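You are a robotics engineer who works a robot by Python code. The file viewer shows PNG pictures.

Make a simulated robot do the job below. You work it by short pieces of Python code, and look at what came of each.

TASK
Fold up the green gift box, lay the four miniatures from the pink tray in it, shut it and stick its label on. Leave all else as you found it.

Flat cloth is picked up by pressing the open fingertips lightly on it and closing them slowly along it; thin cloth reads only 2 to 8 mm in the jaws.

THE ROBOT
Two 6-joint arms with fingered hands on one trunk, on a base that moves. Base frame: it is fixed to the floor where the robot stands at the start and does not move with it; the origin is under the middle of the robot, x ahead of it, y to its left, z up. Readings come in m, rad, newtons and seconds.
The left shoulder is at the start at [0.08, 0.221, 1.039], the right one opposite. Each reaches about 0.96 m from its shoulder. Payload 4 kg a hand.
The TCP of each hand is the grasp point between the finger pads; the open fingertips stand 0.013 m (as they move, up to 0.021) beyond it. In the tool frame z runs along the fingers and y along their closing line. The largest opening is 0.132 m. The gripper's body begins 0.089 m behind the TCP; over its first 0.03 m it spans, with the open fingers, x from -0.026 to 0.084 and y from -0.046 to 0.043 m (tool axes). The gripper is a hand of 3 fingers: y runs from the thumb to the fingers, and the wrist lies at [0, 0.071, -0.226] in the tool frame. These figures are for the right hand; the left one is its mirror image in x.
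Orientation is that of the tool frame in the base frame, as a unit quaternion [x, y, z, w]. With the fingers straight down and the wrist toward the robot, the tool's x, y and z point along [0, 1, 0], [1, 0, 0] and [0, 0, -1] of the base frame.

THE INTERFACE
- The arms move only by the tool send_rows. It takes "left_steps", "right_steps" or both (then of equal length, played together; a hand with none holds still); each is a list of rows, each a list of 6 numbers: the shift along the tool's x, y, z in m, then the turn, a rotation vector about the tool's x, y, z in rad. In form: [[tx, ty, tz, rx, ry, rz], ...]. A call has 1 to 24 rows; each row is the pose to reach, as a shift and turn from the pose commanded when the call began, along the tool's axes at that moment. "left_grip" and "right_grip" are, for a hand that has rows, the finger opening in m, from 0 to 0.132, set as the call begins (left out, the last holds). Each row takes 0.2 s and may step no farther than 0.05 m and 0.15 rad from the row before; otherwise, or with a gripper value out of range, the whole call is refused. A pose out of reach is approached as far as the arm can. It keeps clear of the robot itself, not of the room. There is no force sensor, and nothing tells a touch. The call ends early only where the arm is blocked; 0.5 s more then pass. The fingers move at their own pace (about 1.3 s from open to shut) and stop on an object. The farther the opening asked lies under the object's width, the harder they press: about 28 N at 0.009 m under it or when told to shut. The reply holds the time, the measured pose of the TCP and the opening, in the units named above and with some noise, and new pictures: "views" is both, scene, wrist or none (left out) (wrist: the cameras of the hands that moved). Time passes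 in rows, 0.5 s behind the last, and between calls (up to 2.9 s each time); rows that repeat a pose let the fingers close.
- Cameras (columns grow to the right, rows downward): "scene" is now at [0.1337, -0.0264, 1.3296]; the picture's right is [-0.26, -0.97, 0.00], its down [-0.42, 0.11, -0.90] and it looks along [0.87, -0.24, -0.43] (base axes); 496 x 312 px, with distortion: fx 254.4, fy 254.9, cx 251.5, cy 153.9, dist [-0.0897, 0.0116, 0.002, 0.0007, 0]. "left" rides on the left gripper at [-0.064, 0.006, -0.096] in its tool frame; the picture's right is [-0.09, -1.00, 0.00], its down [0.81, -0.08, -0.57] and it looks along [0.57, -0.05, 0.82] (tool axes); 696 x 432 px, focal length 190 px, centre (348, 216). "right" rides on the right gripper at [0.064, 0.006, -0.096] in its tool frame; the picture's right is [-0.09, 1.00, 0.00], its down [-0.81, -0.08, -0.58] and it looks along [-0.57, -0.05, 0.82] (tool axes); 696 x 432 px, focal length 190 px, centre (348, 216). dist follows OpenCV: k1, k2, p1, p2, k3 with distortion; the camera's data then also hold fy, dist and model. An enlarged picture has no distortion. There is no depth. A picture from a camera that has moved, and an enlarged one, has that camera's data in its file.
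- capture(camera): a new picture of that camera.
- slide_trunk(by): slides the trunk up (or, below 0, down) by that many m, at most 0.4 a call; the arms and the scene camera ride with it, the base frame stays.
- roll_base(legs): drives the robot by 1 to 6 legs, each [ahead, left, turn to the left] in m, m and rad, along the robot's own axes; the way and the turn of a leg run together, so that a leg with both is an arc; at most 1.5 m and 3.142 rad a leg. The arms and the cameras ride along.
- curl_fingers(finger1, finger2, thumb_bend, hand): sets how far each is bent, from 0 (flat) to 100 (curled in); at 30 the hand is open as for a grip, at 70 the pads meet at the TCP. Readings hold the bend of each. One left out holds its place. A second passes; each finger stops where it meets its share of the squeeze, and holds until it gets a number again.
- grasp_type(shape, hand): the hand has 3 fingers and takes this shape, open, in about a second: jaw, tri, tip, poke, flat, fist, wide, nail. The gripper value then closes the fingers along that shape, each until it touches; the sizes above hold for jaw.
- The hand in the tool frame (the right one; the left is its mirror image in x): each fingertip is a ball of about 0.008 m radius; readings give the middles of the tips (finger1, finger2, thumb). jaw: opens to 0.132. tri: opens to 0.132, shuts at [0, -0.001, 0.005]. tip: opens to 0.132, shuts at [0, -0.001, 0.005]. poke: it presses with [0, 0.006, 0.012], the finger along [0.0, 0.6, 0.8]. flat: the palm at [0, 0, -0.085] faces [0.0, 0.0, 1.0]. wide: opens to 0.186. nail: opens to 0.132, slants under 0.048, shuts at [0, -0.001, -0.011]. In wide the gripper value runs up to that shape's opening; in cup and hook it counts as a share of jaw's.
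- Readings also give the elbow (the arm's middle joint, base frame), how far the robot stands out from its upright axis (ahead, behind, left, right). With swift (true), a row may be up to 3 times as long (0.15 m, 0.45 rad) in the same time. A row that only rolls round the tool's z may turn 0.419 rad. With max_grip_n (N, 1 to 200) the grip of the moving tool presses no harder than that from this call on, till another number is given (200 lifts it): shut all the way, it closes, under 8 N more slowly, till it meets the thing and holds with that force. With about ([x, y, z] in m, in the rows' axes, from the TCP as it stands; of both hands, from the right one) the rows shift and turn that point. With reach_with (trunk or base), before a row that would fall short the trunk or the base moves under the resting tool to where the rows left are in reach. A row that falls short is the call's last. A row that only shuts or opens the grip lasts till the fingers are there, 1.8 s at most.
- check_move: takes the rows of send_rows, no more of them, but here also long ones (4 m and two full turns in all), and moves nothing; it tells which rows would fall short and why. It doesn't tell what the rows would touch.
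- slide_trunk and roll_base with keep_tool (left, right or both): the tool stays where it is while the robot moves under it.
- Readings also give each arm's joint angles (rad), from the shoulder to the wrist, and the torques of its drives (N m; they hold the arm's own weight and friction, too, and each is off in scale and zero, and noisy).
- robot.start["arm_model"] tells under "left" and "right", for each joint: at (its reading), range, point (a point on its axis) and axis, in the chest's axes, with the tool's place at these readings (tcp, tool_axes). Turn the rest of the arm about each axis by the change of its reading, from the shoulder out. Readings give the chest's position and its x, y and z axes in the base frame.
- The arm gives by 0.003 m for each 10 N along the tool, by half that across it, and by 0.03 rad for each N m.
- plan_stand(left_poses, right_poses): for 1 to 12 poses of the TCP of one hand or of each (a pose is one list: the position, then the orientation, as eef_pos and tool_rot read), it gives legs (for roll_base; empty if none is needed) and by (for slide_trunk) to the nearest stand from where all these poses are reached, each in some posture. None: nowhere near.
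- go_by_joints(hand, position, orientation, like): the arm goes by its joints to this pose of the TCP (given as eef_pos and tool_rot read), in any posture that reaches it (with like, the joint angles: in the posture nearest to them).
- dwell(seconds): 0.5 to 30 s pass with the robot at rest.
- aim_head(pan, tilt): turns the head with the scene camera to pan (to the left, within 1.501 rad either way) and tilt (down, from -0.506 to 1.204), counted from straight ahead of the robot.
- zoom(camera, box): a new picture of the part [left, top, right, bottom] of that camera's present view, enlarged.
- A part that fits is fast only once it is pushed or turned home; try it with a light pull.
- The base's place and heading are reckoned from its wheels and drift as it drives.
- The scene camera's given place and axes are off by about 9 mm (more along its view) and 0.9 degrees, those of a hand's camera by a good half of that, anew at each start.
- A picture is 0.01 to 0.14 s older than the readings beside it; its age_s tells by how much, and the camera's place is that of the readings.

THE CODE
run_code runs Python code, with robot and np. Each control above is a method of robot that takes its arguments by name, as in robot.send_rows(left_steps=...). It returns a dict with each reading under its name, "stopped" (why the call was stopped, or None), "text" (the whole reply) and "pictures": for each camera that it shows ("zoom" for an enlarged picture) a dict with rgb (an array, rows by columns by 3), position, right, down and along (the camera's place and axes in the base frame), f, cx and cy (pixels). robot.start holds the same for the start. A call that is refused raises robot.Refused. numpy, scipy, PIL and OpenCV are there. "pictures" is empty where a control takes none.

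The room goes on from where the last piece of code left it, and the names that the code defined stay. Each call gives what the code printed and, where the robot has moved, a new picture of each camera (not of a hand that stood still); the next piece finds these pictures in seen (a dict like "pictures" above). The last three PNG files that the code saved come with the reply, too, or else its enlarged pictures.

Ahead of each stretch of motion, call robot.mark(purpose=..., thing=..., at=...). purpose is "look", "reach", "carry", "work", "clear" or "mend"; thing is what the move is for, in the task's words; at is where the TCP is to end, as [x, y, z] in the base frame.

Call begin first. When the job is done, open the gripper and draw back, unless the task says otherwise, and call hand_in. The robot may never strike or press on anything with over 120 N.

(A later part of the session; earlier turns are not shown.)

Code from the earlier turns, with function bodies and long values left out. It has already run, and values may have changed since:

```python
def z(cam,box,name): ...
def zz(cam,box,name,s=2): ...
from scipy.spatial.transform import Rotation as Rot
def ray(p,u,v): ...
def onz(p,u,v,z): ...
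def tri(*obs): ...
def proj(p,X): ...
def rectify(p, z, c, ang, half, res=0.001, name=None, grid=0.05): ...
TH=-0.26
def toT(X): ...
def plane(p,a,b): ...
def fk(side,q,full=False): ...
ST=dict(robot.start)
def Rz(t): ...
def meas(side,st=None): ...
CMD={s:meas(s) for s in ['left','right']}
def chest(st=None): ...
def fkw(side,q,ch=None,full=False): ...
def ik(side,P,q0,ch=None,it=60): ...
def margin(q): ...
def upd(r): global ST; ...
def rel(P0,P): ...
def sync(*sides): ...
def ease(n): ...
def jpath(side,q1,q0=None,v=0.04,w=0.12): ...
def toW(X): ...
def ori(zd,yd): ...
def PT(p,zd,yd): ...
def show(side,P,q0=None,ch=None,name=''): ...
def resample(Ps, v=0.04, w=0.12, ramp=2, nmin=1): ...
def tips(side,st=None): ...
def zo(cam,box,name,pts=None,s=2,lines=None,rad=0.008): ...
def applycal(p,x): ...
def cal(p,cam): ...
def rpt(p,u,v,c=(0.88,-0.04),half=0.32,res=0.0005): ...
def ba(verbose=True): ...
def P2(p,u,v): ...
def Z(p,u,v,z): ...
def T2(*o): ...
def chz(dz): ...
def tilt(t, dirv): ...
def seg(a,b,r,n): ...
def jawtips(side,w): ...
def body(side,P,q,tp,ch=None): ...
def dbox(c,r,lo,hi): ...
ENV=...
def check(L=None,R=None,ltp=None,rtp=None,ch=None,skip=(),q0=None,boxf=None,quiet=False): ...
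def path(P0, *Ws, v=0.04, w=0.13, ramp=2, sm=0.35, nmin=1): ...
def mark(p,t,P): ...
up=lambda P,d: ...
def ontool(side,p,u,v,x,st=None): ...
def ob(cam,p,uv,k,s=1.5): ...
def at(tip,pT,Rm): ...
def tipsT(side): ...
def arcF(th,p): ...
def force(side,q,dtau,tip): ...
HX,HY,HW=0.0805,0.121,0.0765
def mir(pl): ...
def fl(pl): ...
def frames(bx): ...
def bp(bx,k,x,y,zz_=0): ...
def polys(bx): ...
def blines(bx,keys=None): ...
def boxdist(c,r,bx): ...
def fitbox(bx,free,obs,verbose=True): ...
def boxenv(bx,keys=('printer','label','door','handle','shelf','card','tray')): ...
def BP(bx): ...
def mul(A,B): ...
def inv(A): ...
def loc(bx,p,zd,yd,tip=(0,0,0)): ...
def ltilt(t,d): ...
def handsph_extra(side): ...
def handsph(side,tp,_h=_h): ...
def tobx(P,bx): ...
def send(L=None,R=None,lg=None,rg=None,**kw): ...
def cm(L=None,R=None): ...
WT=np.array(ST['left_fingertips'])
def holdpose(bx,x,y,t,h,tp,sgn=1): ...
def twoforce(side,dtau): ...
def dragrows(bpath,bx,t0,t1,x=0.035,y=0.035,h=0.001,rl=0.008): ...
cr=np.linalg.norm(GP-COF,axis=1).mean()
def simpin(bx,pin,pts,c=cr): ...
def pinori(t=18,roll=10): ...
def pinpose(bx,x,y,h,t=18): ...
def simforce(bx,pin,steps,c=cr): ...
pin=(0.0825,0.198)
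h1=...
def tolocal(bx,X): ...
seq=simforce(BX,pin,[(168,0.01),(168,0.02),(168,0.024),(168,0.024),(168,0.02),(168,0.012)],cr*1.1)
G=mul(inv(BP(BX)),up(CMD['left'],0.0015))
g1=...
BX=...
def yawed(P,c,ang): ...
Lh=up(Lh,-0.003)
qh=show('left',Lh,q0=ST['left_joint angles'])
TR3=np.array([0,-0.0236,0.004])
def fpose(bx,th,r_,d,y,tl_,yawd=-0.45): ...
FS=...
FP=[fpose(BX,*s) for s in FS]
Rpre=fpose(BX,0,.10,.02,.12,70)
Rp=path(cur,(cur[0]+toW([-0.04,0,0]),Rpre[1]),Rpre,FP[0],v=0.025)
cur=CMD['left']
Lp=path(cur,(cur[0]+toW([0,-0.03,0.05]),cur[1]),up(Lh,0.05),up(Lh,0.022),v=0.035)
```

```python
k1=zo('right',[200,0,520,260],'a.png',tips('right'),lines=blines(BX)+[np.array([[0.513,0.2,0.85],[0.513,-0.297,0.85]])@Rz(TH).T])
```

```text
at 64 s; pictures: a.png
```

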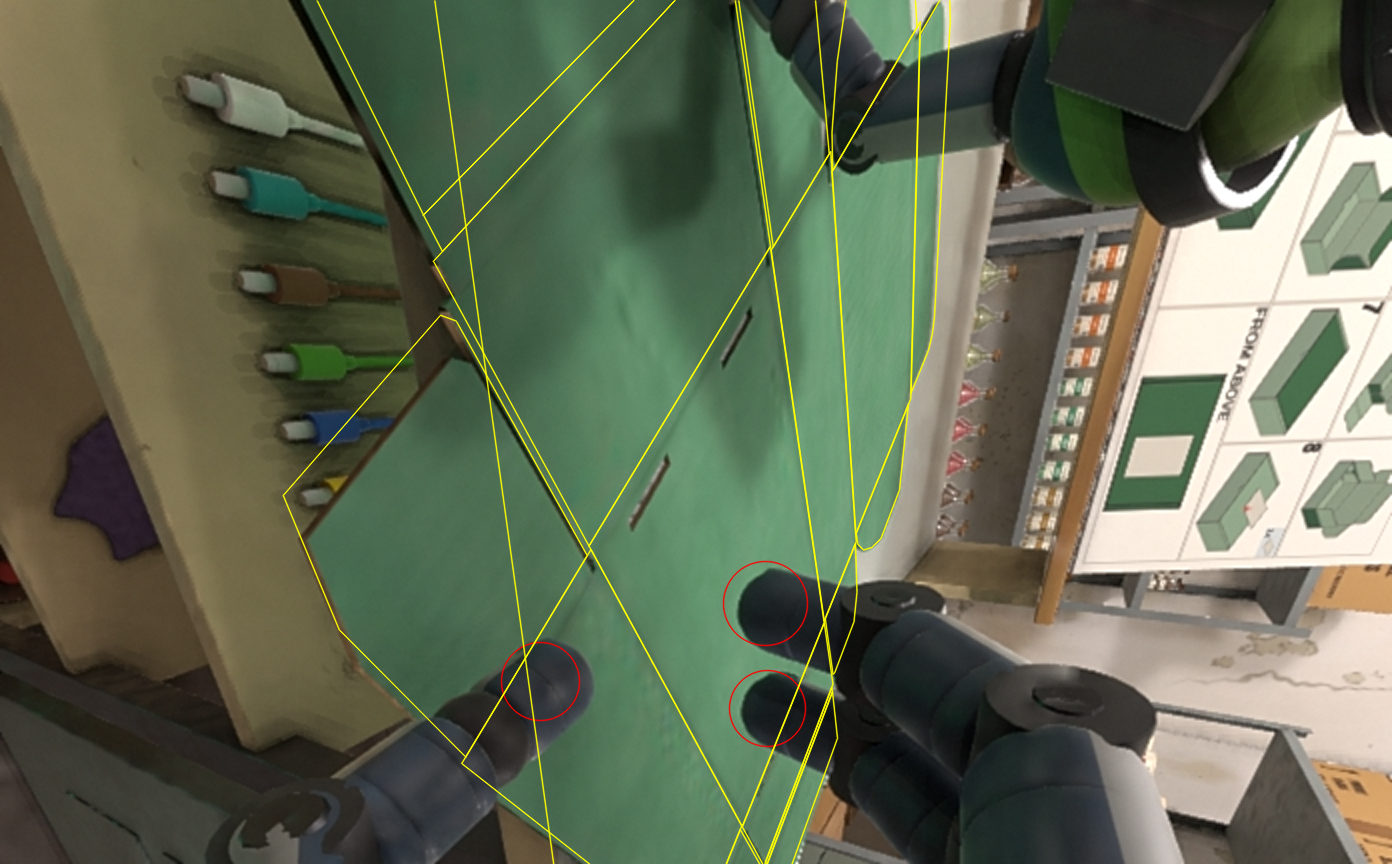

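```python
def wpose(p,t,d=(1,0),tip=TR3): return at(tip,p,tilt(t,d))
cur=CMD['right']
Rin=wpose([0.496,-0.172,0.838],50)
Rp=path(cur,wpose([0.468,-0.165,0.885],52),wpose([0.466,-0.178,0.838],50),Rin,v=0.015,w=0.06,sm=0.3)
cur=CMD['left']
Lp=path(cur,(cur[0]+toW([0,-0.03,0.055]),cur[1]),up(Lh,0.055),up(Lh,0.025),v=0.03)
Lp+=[up(Lh,d) for d in (0.014,0.005,0.001,0)]
check(Lp,Rp,ltp=WT,boxf=BX)
if cm(Lp,Rp):
    mark('reach','green gift box front wall',Rin)
    r=send(Lp,Rp,lg=0.186);print(tipsT('left'),tipsT('right'),r['left_joint torques'],r['right_joint torques'],r['right_fingertips'])
    k1=zo('right',[200,60,520,300],'a.png',tips('right'),lines=blines(BX,['F','eFL','base'])+[np.array([[0.513,0.2,0.85],[0.513,-0.297,0.85]])@Rz(TH).T])
```

```text
left n 15 ikerr 0.0000 marg 0.08 step 0.18 qend [-0.72  0.65  0.    0.51  0.61 -0.65  2.3 ] {'table': (-0.009, 14), 'printer': (0.054, 0)}
   box {'base': (-0.008, 13, 15), 'B': (-0.0, 0, 23), 'eBL': (-0.0, 0, 23), 'L': (-0.01, 13, 15)}
right n 10 ikerr 0.0000 marg 0.35 step 0.07 qend [ 0.07 -0.63  0.    1.94  0.01 -1.14 -0.08] {'table': (0.008, 9)}
   box {'F': (0.003, 14, 22), 'eFL': (0.004, 9, 22)}
arm-arm 0.103 row 0
CM: every row is in reach
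left T [ 0.6783 -0.1614  0.8443] err [ 2.8588 -4.4011  7.8025] rot [-0.0094 -0.0066  0.0014] w 0.186 q [-0.723  0.649  0.     0.532  0.595 -0.656  2.327]
right T [ 0.5092 -0.173   0.8575] err [ 1.0863 -1.0116 -1.1498] rot [ 0.0016 -0.0012 -0.0022] w 0.0288 q [ 0.089 -0.627  0.     1.93   0.021 -1.131 -0.099]
[[ 0.6526 -0.0591  0.8593]
 [ 0.6295 -0.0689  0.8594]
 [ 0.7185 -0.258   0.8596]] [[ 0.527  -0.161   0.8708]
 [ 0.5277 -0.1852  0.8712]
 [ 0.4971 -0.1735  0.8368]] [1.1, 8.12, 0.07, -0.25, -0.69, 0.31, -0.43] [0.28, -3.01, -0.33, 7.83, -0.03, 0.42, -0.01] [[0.0121, 0.0216, 0.0051], [-0.0121, 0.0224, 0.0054], [-0.0006, -0.0236, 0.004]]
at 67 s; pictures: scene, right, left, a.png
```

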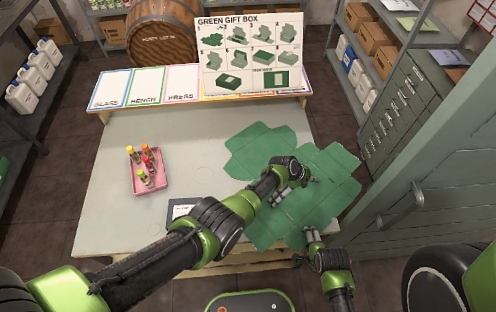

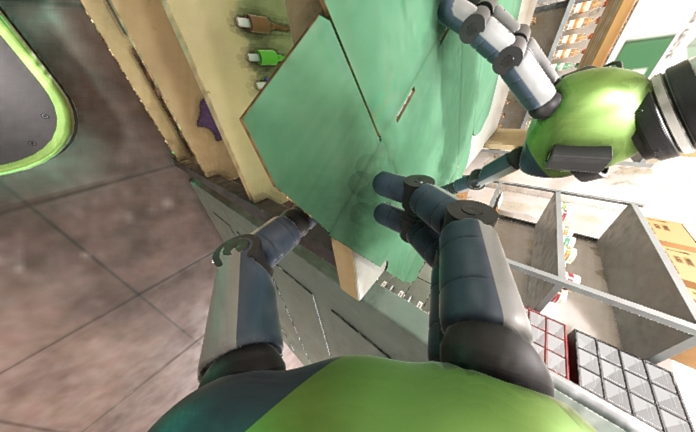

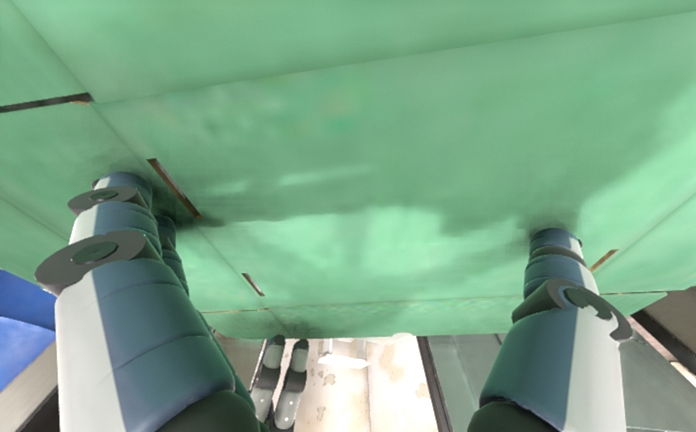

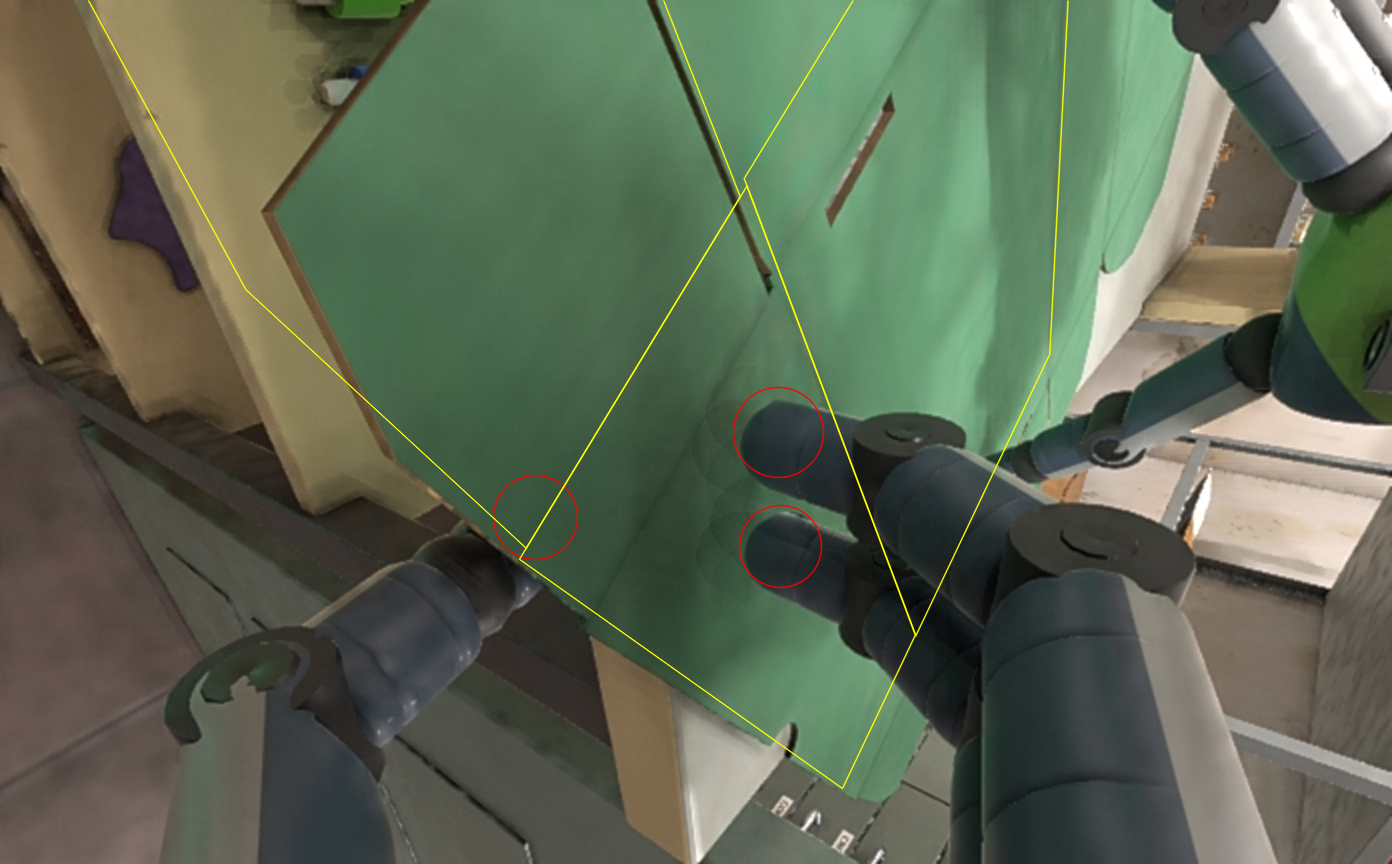

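```python
Lc=cal(seen['left'],'left')
BX=fitbox(BX,['a','b','yaw','z'],[(k1,(769,291),'base',(-0.0805,0.119)),(k1,(831,220),'base',(-0.058,0.1165)),(k1,(889,100),'base',(-0.0258,0.1165)),(k1,(581,619),'F',(-0.157,0.1195)),(k1,(273,212),'eFL',(-0.139,0.194)),(Lc,(304,318),'base',(0.058,0.1165)),(Lc,(396,430),'base',(0.0256,0.1165)),(Lc,(524,590),'base',(-0.058,0.1165)),(Lc,(182,202),'base',(0.0805,0.12))])
print(tolocal(BX,tipsT('right')[2]),[tolocal(BX,t) for t in tipsT('left')],boxenv(BX),bp(BX,'F',-0.157,0.1195))
g1=zo('scene',[175,105,375,255],'b.png',lines=blines(BX))
```

```text
{'a': 0.6882, 'b': -0.1948, 'yaw': 0.6154, 'z': 0.8534} res mm [ 1.3 -1.1 -0.9 -3.1  0.9 -3.1  0.9  1.1 -0.2  0.7 -0.2  0.4  1.2  1.4  3.   0.1  1.1 -0. ]
[-0.1437  0.1277 -0.0166] [array([0.0493, 0.1314, 0.0059]), array([0.0247, 0.1367, 0.006 ]), array([-0.0117, -0.0691,  0.0062])] {'printer': 0.104, 'label': 0.144, 'door': 0.021, 'handle': 0.047, 'shelf': 0.132, 'card': 0.149, 'tray': 0.213} [ 0.491  -0.1879  0.8534]
at 67 s; pictures: b.png
```

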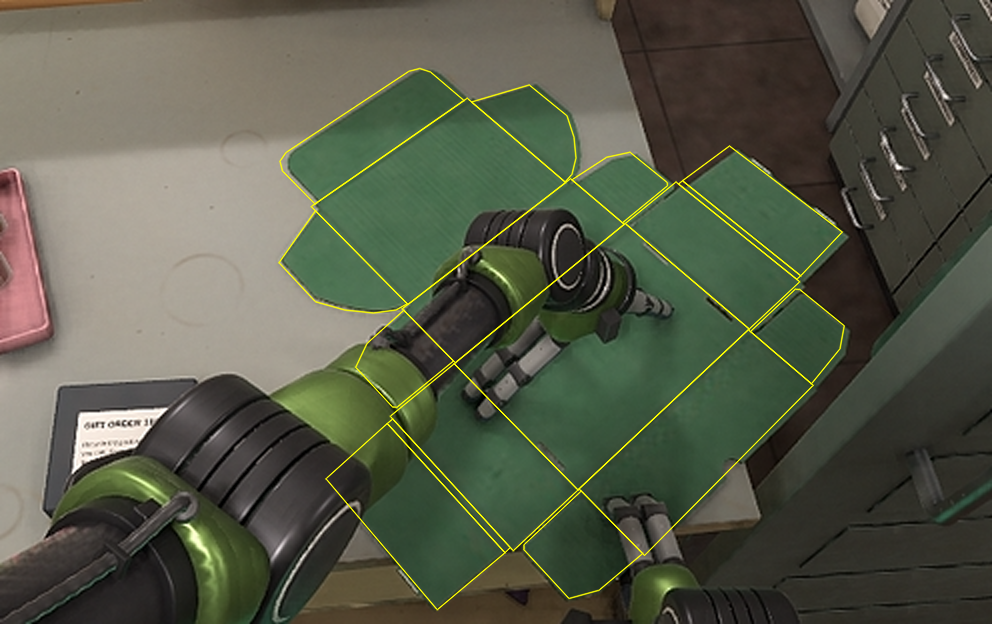

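```python
sync('right')
FS=[(0,.0675,.0145,.116,50,-1.1),(7,.066,.011,.115,50,-1.1),(15,.063,.011,.110,51,-1.1),(24,.061,.011,.105,52,-1.05),(35,.06,.011,.102,53,-1.0),(48,.06,.012,.10,54,-0.9),(62,.06,.0125,.10,54,-0.85),(77,.06,.013,.10,53,-0.8),(92,.06,.014,.10,52,-0.75),(104,.06,.014,.10,51,-0.72),(112,.06,.014,.10,50,-0.7)]
FP=[fpose(BX,*s) for s in FS]
check(None,FP,boxf=lambda i:dict(BX,F=FS[i][0]))
if cm(None,FP):
    mark('work','green gift box front wall',FP[-1])
    r=send(None,FP[:5]);print(tipsT('right'),r['left_joint torques'],r['right_joint torques'],r['right_fingertips'])
    k1=zo('right',[150,0,600,330],'a.png',tips('right'),lines=blines(dict(BX,F=35),['F','eFL','base']))
```

```text
right n 11 ikerr 0.0000 marg 0.46 step 0.34 qend [-0.04 -0.46  0.    2.08 -0.01 -1.44  0.03] {'table': (0.002, 2)}
   box {'F': (0.001, 1, 22), 'eFL': (0.0, 1, 22)}
arm-arm 0.020 row 10
CM: every row is in reach
Traceback (most recent call last):
  File "code64", line 7, in <module>
    r=send(None,FP[:5]);print(tipsT('right'),r['left_joint torques'],r['right_joint torques'],r['right_fingertips'])
  File "code51", line 4, in send
    r=_send(L,R,lg,rg,**kw)
  File "code8", line 54, in send
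    r=upd(robot.send_rows(**a))
          ~~~~~~~~~~~~~~~^^^^^
Refused: row 1 steps farther than a row can; nothing moved
at 67 s; pictures: scene
```

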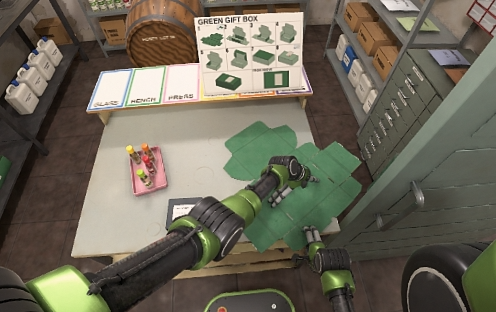

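```python
def lerp(A,B,t): return (A[0]+(B[0]-A[0])*t,A[1]@Rot.from_rotvec(Rot.from_matrix(A[1].T@B[1]).as_rotvec()*t).as_matrix())
def dens(P0,Ps,v=0.045,w=0.14):
    out=[]
    for P in Ps:
        d=np.array(rel(P0,P));k=int(np.ceil(max(np.linalg.norm(d[:3])/v,np.linalg.norm(d[3:])/w,1e-9)))
        out+=[lerp(P0,P,(i+1)/k) for i in range(k)];P0=P
    return out
r=send(None,dens(CMD['right'],FP[:5]));print(tipsT('right'),r['left_joint torques'],r['right_joint torques'],r['right_fingertips'])
k1=zo('right',[150,0,600,330],'a.png',tips('right'),lines=blines(dict(BX,F=35),['F','eFL','base']))
```

```text
right T [ 0.5253 -0.1923  0.9015] err [-3.8356 -0.4139  1.4442] rot [ 0.0009  0.0066 -0.0035] w 0.0314 q [ 0.044 -0.634  0.     2.049 -0.033 -1.196  0.133]
[[ 0.5443 -0.1833  0.9155]
 [ 0.5408 -0.2073  0.916 ]
 [ 0.5132 -0.1904  0.8772]] [1.17, 5.42, 0.17, -1.37, -0.77, -0.24, -0.35] [-0.28, -0.26, 0.1, 11.57, -0.42, 2.28, 0.19] [[0.0121, 0.0216, 0.0051], [-0.0121, 0.0224, 0.0054], [-0.0001, -0.0267, 0.005]]
at 70 s; pictures: scene, right, a.png
```

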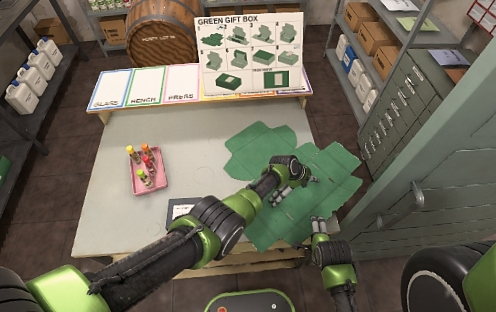

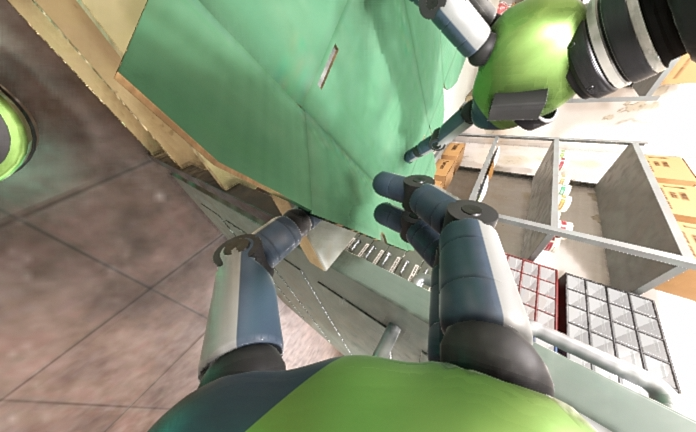

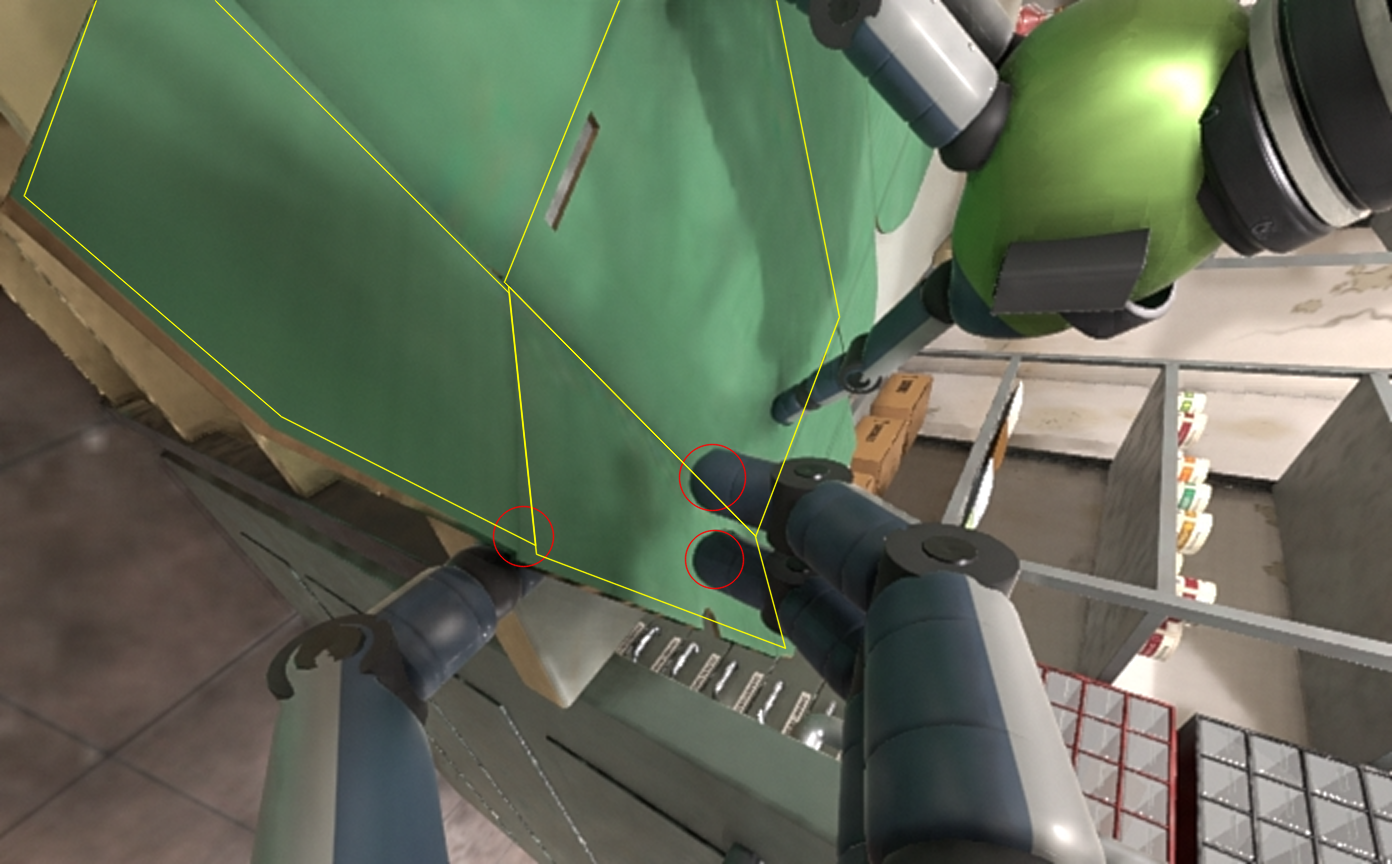

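```python
print(force('right',r['right_joint angles'],np.array(r['right_joint torques'])-[0.2,-2.6,-0.1,8.0,0,0.45,0],TR3))
r=send(None,dens(CMD['right'],FP[5:]));print(tipsT('right'),r['left_joint torques'],r['right_joint torques'],r['right_fingertips'])
print(force('right',r['right_joint angles'],np.array(r['right_joint torques'])-[0.2,0.3,-0.1,8.0,0,0.3,0],TR3))
g1=zo('scene',[230,150,370,260],'b.png',lines=blines(dict(BX,F=110),['F','eFL','eFR','base']))
k1=zo('right',[150,0,600,330],'a.png',tips('right'),lines=blines(dict(BX,F=110),['F','eFL','base']))
```

```text
(array([ 2.6185, -0.8639,  6.5073]), array([ 0.63,  1.07,  0.21,  0.17, -0.45, -0.16]))
right T [ 0.5819 -0.155   0.9371] err [-2.6725 -0.889   2.1778] rot [-0.0038  0.0014 -0.0047] w 0.0289 q [-0.042 -0.478  0.     2.093 -0.01  -1.44   0.037]
[[ 0.5997 -0.1429  0.9503]
 [ 0.6004 -0.1671  0.9508]
 [ 0.5694 -0.1557  0.9186]] [0.35, 6.76, 0.21, -1.67, -0.45, -0.16, -0.27] [-0.88, 2.39, -0.05, 8.65, 0.32, 1.66, -0.27] [[0.0121, 0.0216, 0.0051], [-0.0121, 0.0224, 0.0054], [-0.0006, -0.0222, 0.0023]]
(array([ 5.7495,  2.3448, -1.6535]), array([ 0.37,  0.83, -0.01,  0.17, -0.27,  0.09]))
at 72 s; pictures: scene, right, b.png, a.png
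```

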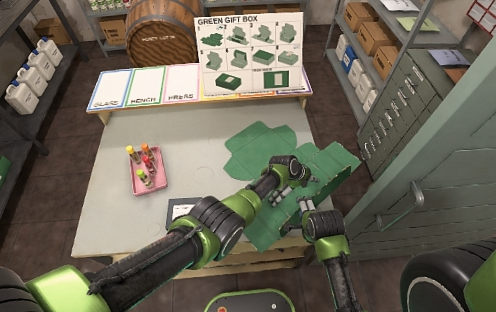

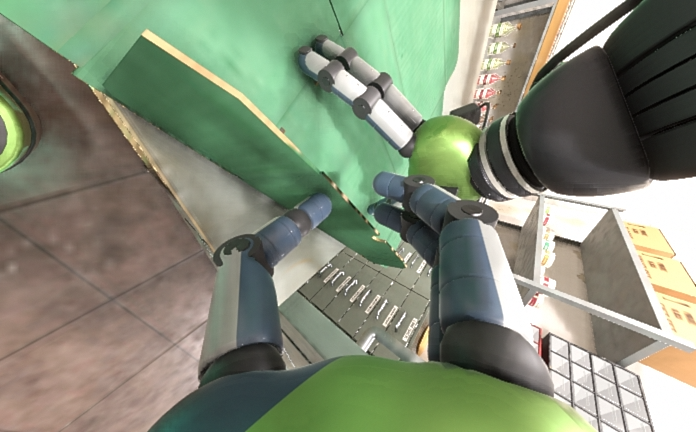

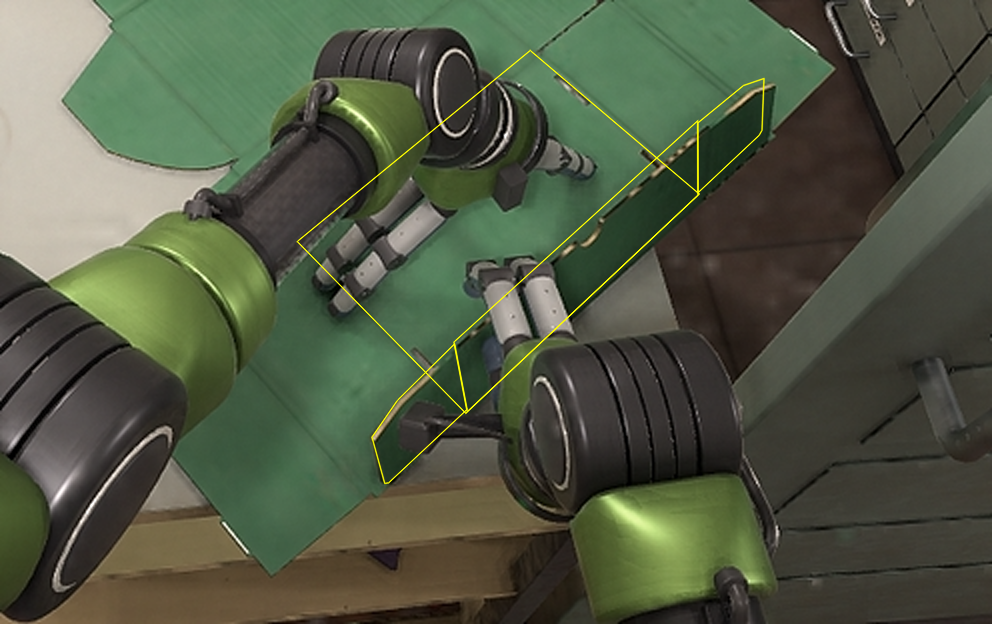

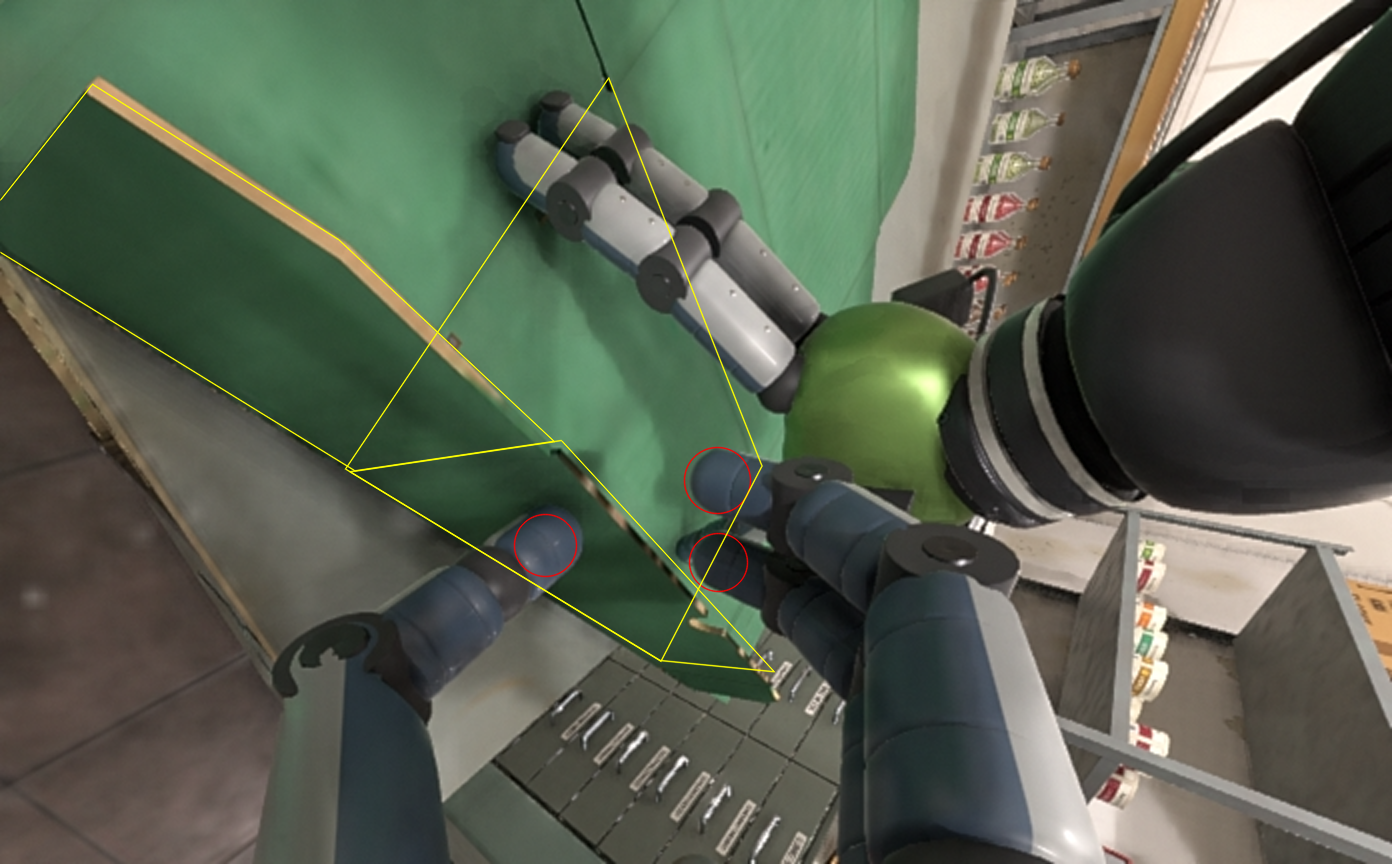

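```python
Rs=loc(BX,[-0.09,0.085,0.07],*ltilt(36,(1,-0.15)))
Rp=path(CMD['right'],fpose(BX,88,.06,.014,.10,46,-0.5),Rs,v=0.015,w=0.1)
check(None,Rp,rtp=jawtips('right',0.06),boxf=dict(BX,F=85))
if cm(None,Rp):
    mark('reach','green gift box front wall',Rs)
    r=send(None,Rp,rg=0.06);print(tipsT('right'),r['right_joint torques'],r['right_fingertips'])
    g1=zo('scene',[230,150,370,260],'b.png',lines=blines(dict(BX,F=90),['F','eFL','eFR','base']))
    k1=zo('right',[150,0,600,330],'a.png',tips('right'),lines=blines(dict(BX,F=90),['F','eFL','base']))
```

```text
right n 8 ikerr 0.0000 marg 0.26 step 0.14 qend [ 0.19 -0.34  0.    2.03 -0.04 -1.75 -0.66] {'table': (0.032, 7)}
   box {'F': (-0.007, 0, 22), 'eFL': (0.002, 0, 22)}
arm-arm 0.008 row 0
CM: every row is in reach
right T [ 0.5639 -0.1781  0.9258] err [-1.6818 -0.7134  2.4032] rot [ 0.0017 -0.0015 -0.0005] w 0.0585 q [ 0.192 -0.351  0.     2.046 -0.044 -1.752 -0.667]
[[ 0.5881 -0.1522  0.944 ]
 [ 0.5993 -0.1738  0.9443]
 [ 0.5384 -0.191   0.9005]] [-0.08, 2.03, 0.07, 7.83, -0.02, 0.3, 0.11] [[0.0123, 0.0376, 0.0049], [-0.012, 0.038, 0.0048], [-0.0001, -0.038, 0.0036]]
at 74 s; pictures: scene, right, b.png, a.png
```

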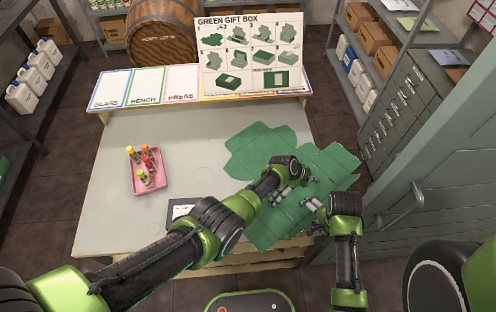

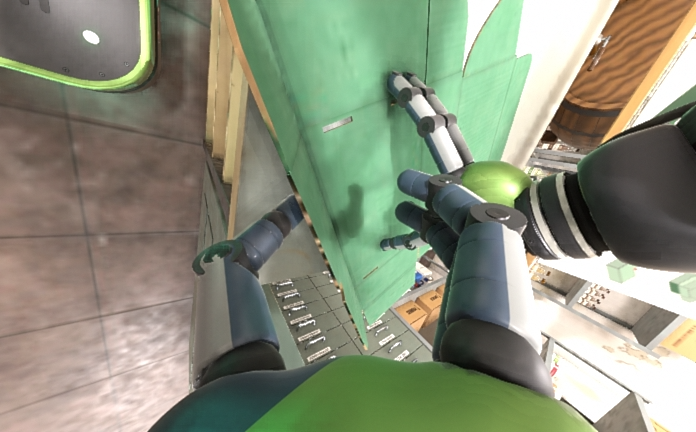

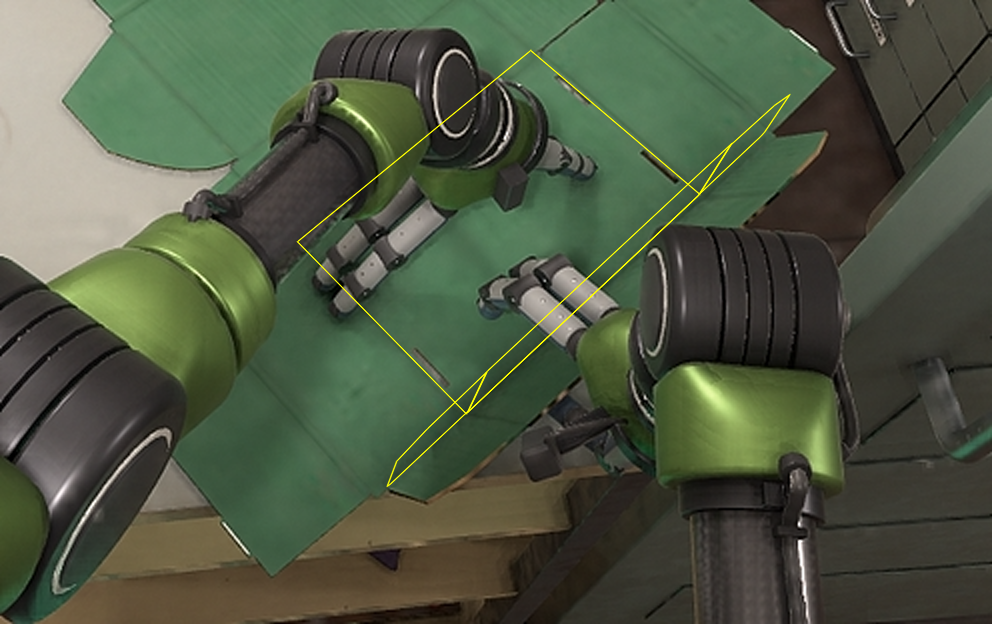

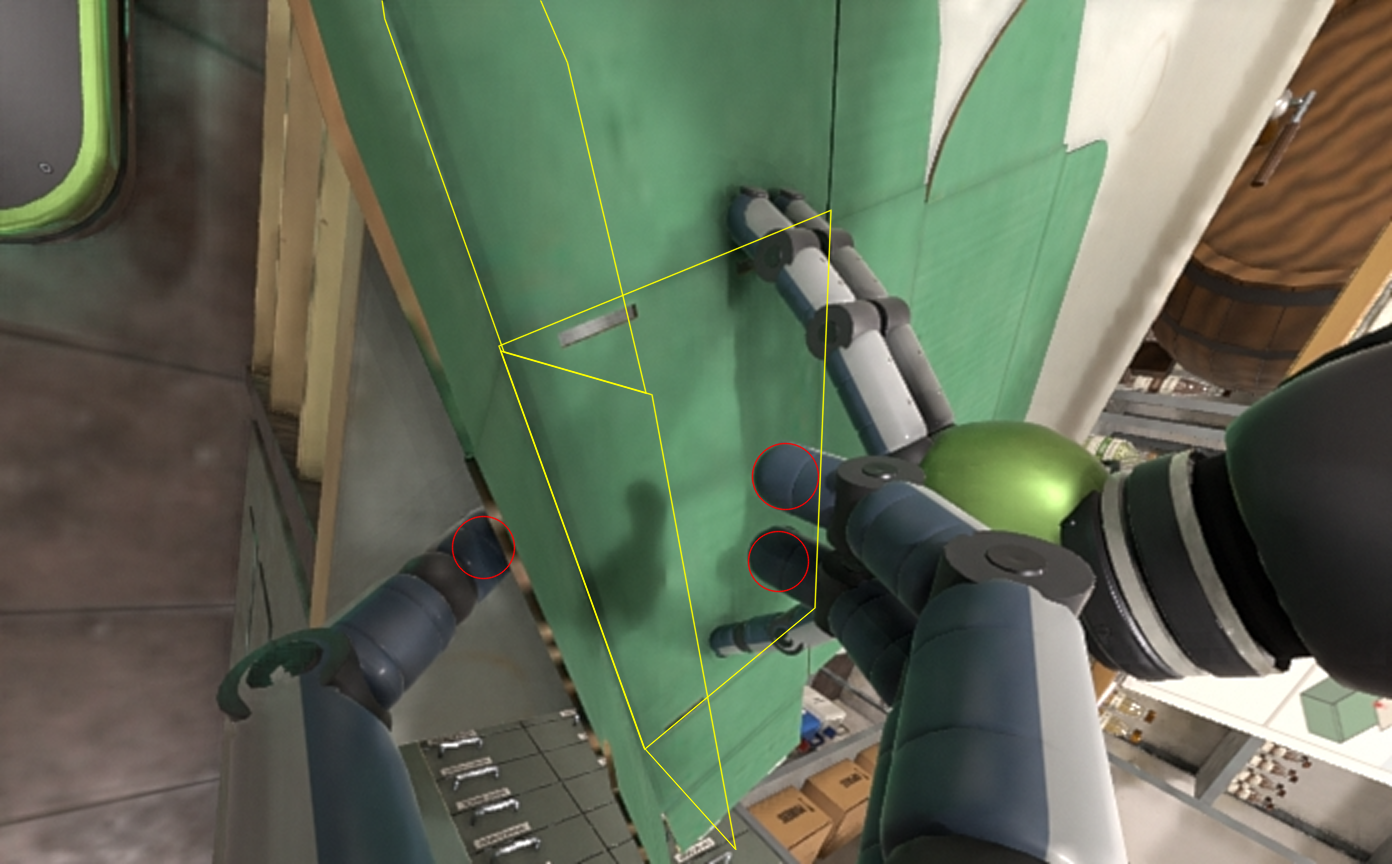

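```python
BX=fitbox(dict(BX,F=60,eFL=0,eFR=0),['F'],[(k1,(470,458),'F',(-0.157,0.1195)),(k1,(358,165),'eFL',(-0.151,0.17)),(g1,(822,132),'eFR',(-0.139,-0.194)),(g1,(427,500),'eFL',(-0.139,0.194))])
Fm=frames(BX)['F'];print('thumb in wall frame',(tipsT('right')[2]-Fm[1])@Fm[0])
k2=zo('right',[255,165,345,255],'a.png',tips('right'))
k3=zo('left',[170,260,520,380],'b.png',tips('right'),lines=blines(BX,['F','eFL','base']))
```

```text
{'a': 0.6882, 'b': -0.1948, 'yaw': 0.6154, 'z': 0.8534, 'F': 61.0319, 'eFL': 0, 'eFR': 0} res mm [ 0.8  0.5 -5.4 -9.2 -2.  -4.5  1.2  0.5]
thumb in wall frame [-0.1409  0.0896 -0.0118]
at 74 s; pictures: a.png, b.png
```

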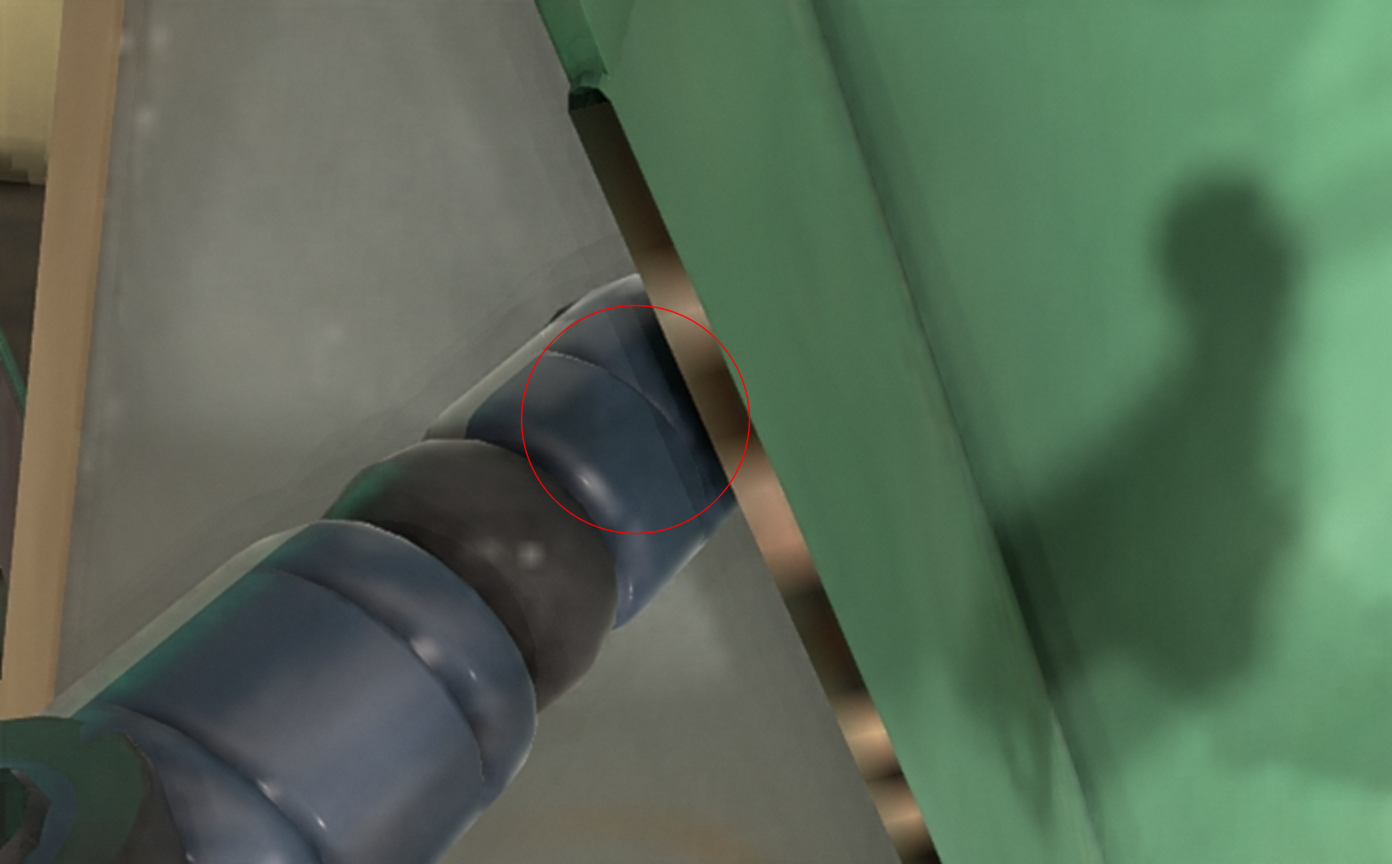

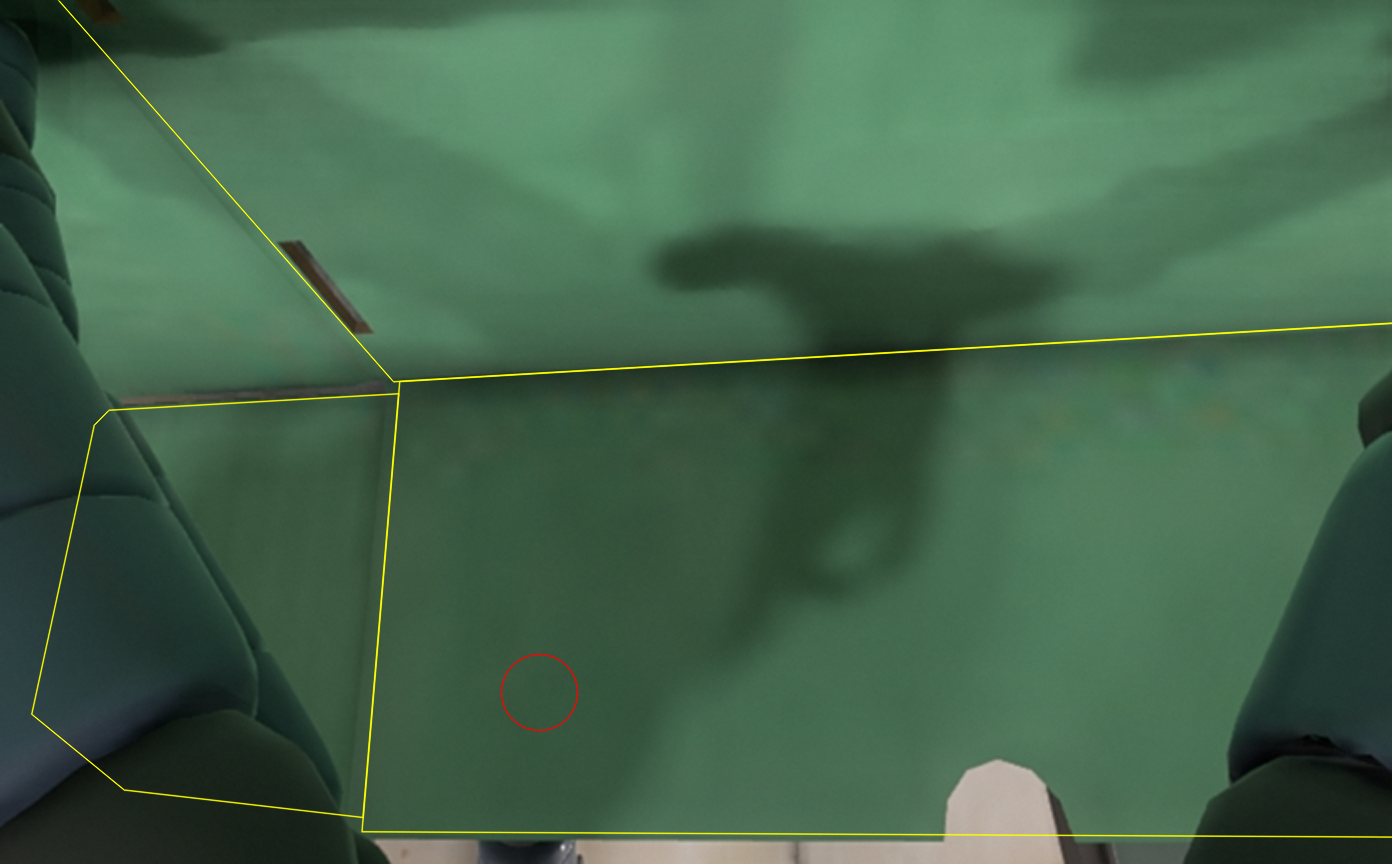

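```python
sync('right')
FS=[(66,.06,.013,.098,44,-0.35),(80,.06,.013,.103,50,-0.55),(95,.06,.014,.106,55,-0.7),(110,.06,.014,.107,59,-0.75),(123,.06,.0135,.107,62,-0.8),(134,.06,.013,.107,63,-0.8),(142,.06,.012,.107,63,-0.8)]
FP=[fpose(BX,*s) for s in FS]
check(None,FP,rtp=jawtips('right',0.03),boxf=lambda i:dict(BX,F=FS[i][0]))
c,rr=body('left',meas('left'),ST['left_joint angles'],ST['left_fingertips'])
for f in (110,125,140,150): print(f,{k:round(float(v.min()),3) for k,v in boxdist(c,rr,dict(BX,F=f)).items() if k in('F','eFL','eFR')})
rows=dens(CMD['right'],FP);print(len(rows));cm(None,rows)
```

```text
right n 7 ikerr 0.0000 marg 0.46 step 0.27 qend [-0.21 -0.5   0.    1.96 -0.12 -1.08  0.31] {'table': (0.038, 6)}
   box {'F': (-0.002, 6, 23), 'eFL': (0.006, 6, 22)}
arm-arm 0.019 row 6
110 {'F': 0.043, 'eFL': 0.067, 'eFR': 0.068}
125 {'F': 0.024, 'eFL': 0.049, 'eFR': 0.061}
140 {'F': 0.007, 'eFL': 0.035, 'eFR': 0.052}
150 {'F': -0.0, 'eFL': 0.03, 'eFR': 0.046}
9
CM: every row is in reach
at 74 s; pictures: scene
```

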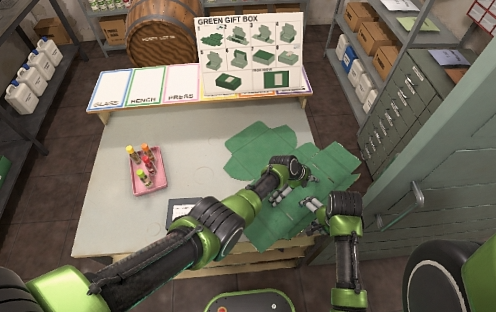

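```python
mark('work','green gift box front wall',FP[-1])
r=send(None,rows,rg=0.03);print(tipsT('right'),r['left_joint torques'],r['right_joint torques'],r['right_fingertips'])
print(force('right',r['right_joint angles'],np.array(r['right_joint torques'])-[0.1,-0.3,-0.1,7.8,0,0.4,0],TR3))
g1=zo('scene',[230,150,370,260],'b.png',lines=blines(dict(BX,F=140),['F','eFL','eFR','base']))
k1=zo('right',[150,0,600,330],'a.png',tips('right'),lines=blines(dict(BX,F=140),['F','eFL','base']))
```

```text
right T [ 0.5974 -0.1302  0.9216] err [-3.0415  1.1318 -1.0364] rot [-0.0029  0.0071 -0.0031] w 0.0297 q [-0.239 -0.513  0.     1.972 -0.133 -1.086  0.337]
[[ 0.6135 -0.1187  0.9402]
 [ 0.612  -0.1429  0.9397]
 [ 0.5901 -0.1295  0.9017]] [-0.82, 6.4, 0.05, -0.69, -0.24, -0.45, -0.01] [-0.23, 2.87, -0.13, 8.25, 0.33, 2.4, -0.64] [[0.0124, 0.0237, 0.0051], [-0.0118, 0.0231, 0.0054], [0.0004, -0.021, 0.0027]]
(array([ 9.0736,  3.3294, -3.5939]), array([-0.51,  1.46,  0.32, -0.02, -0.66,  0.35]))
at 76 s; pictures: scene, right, b.png, a.png
```

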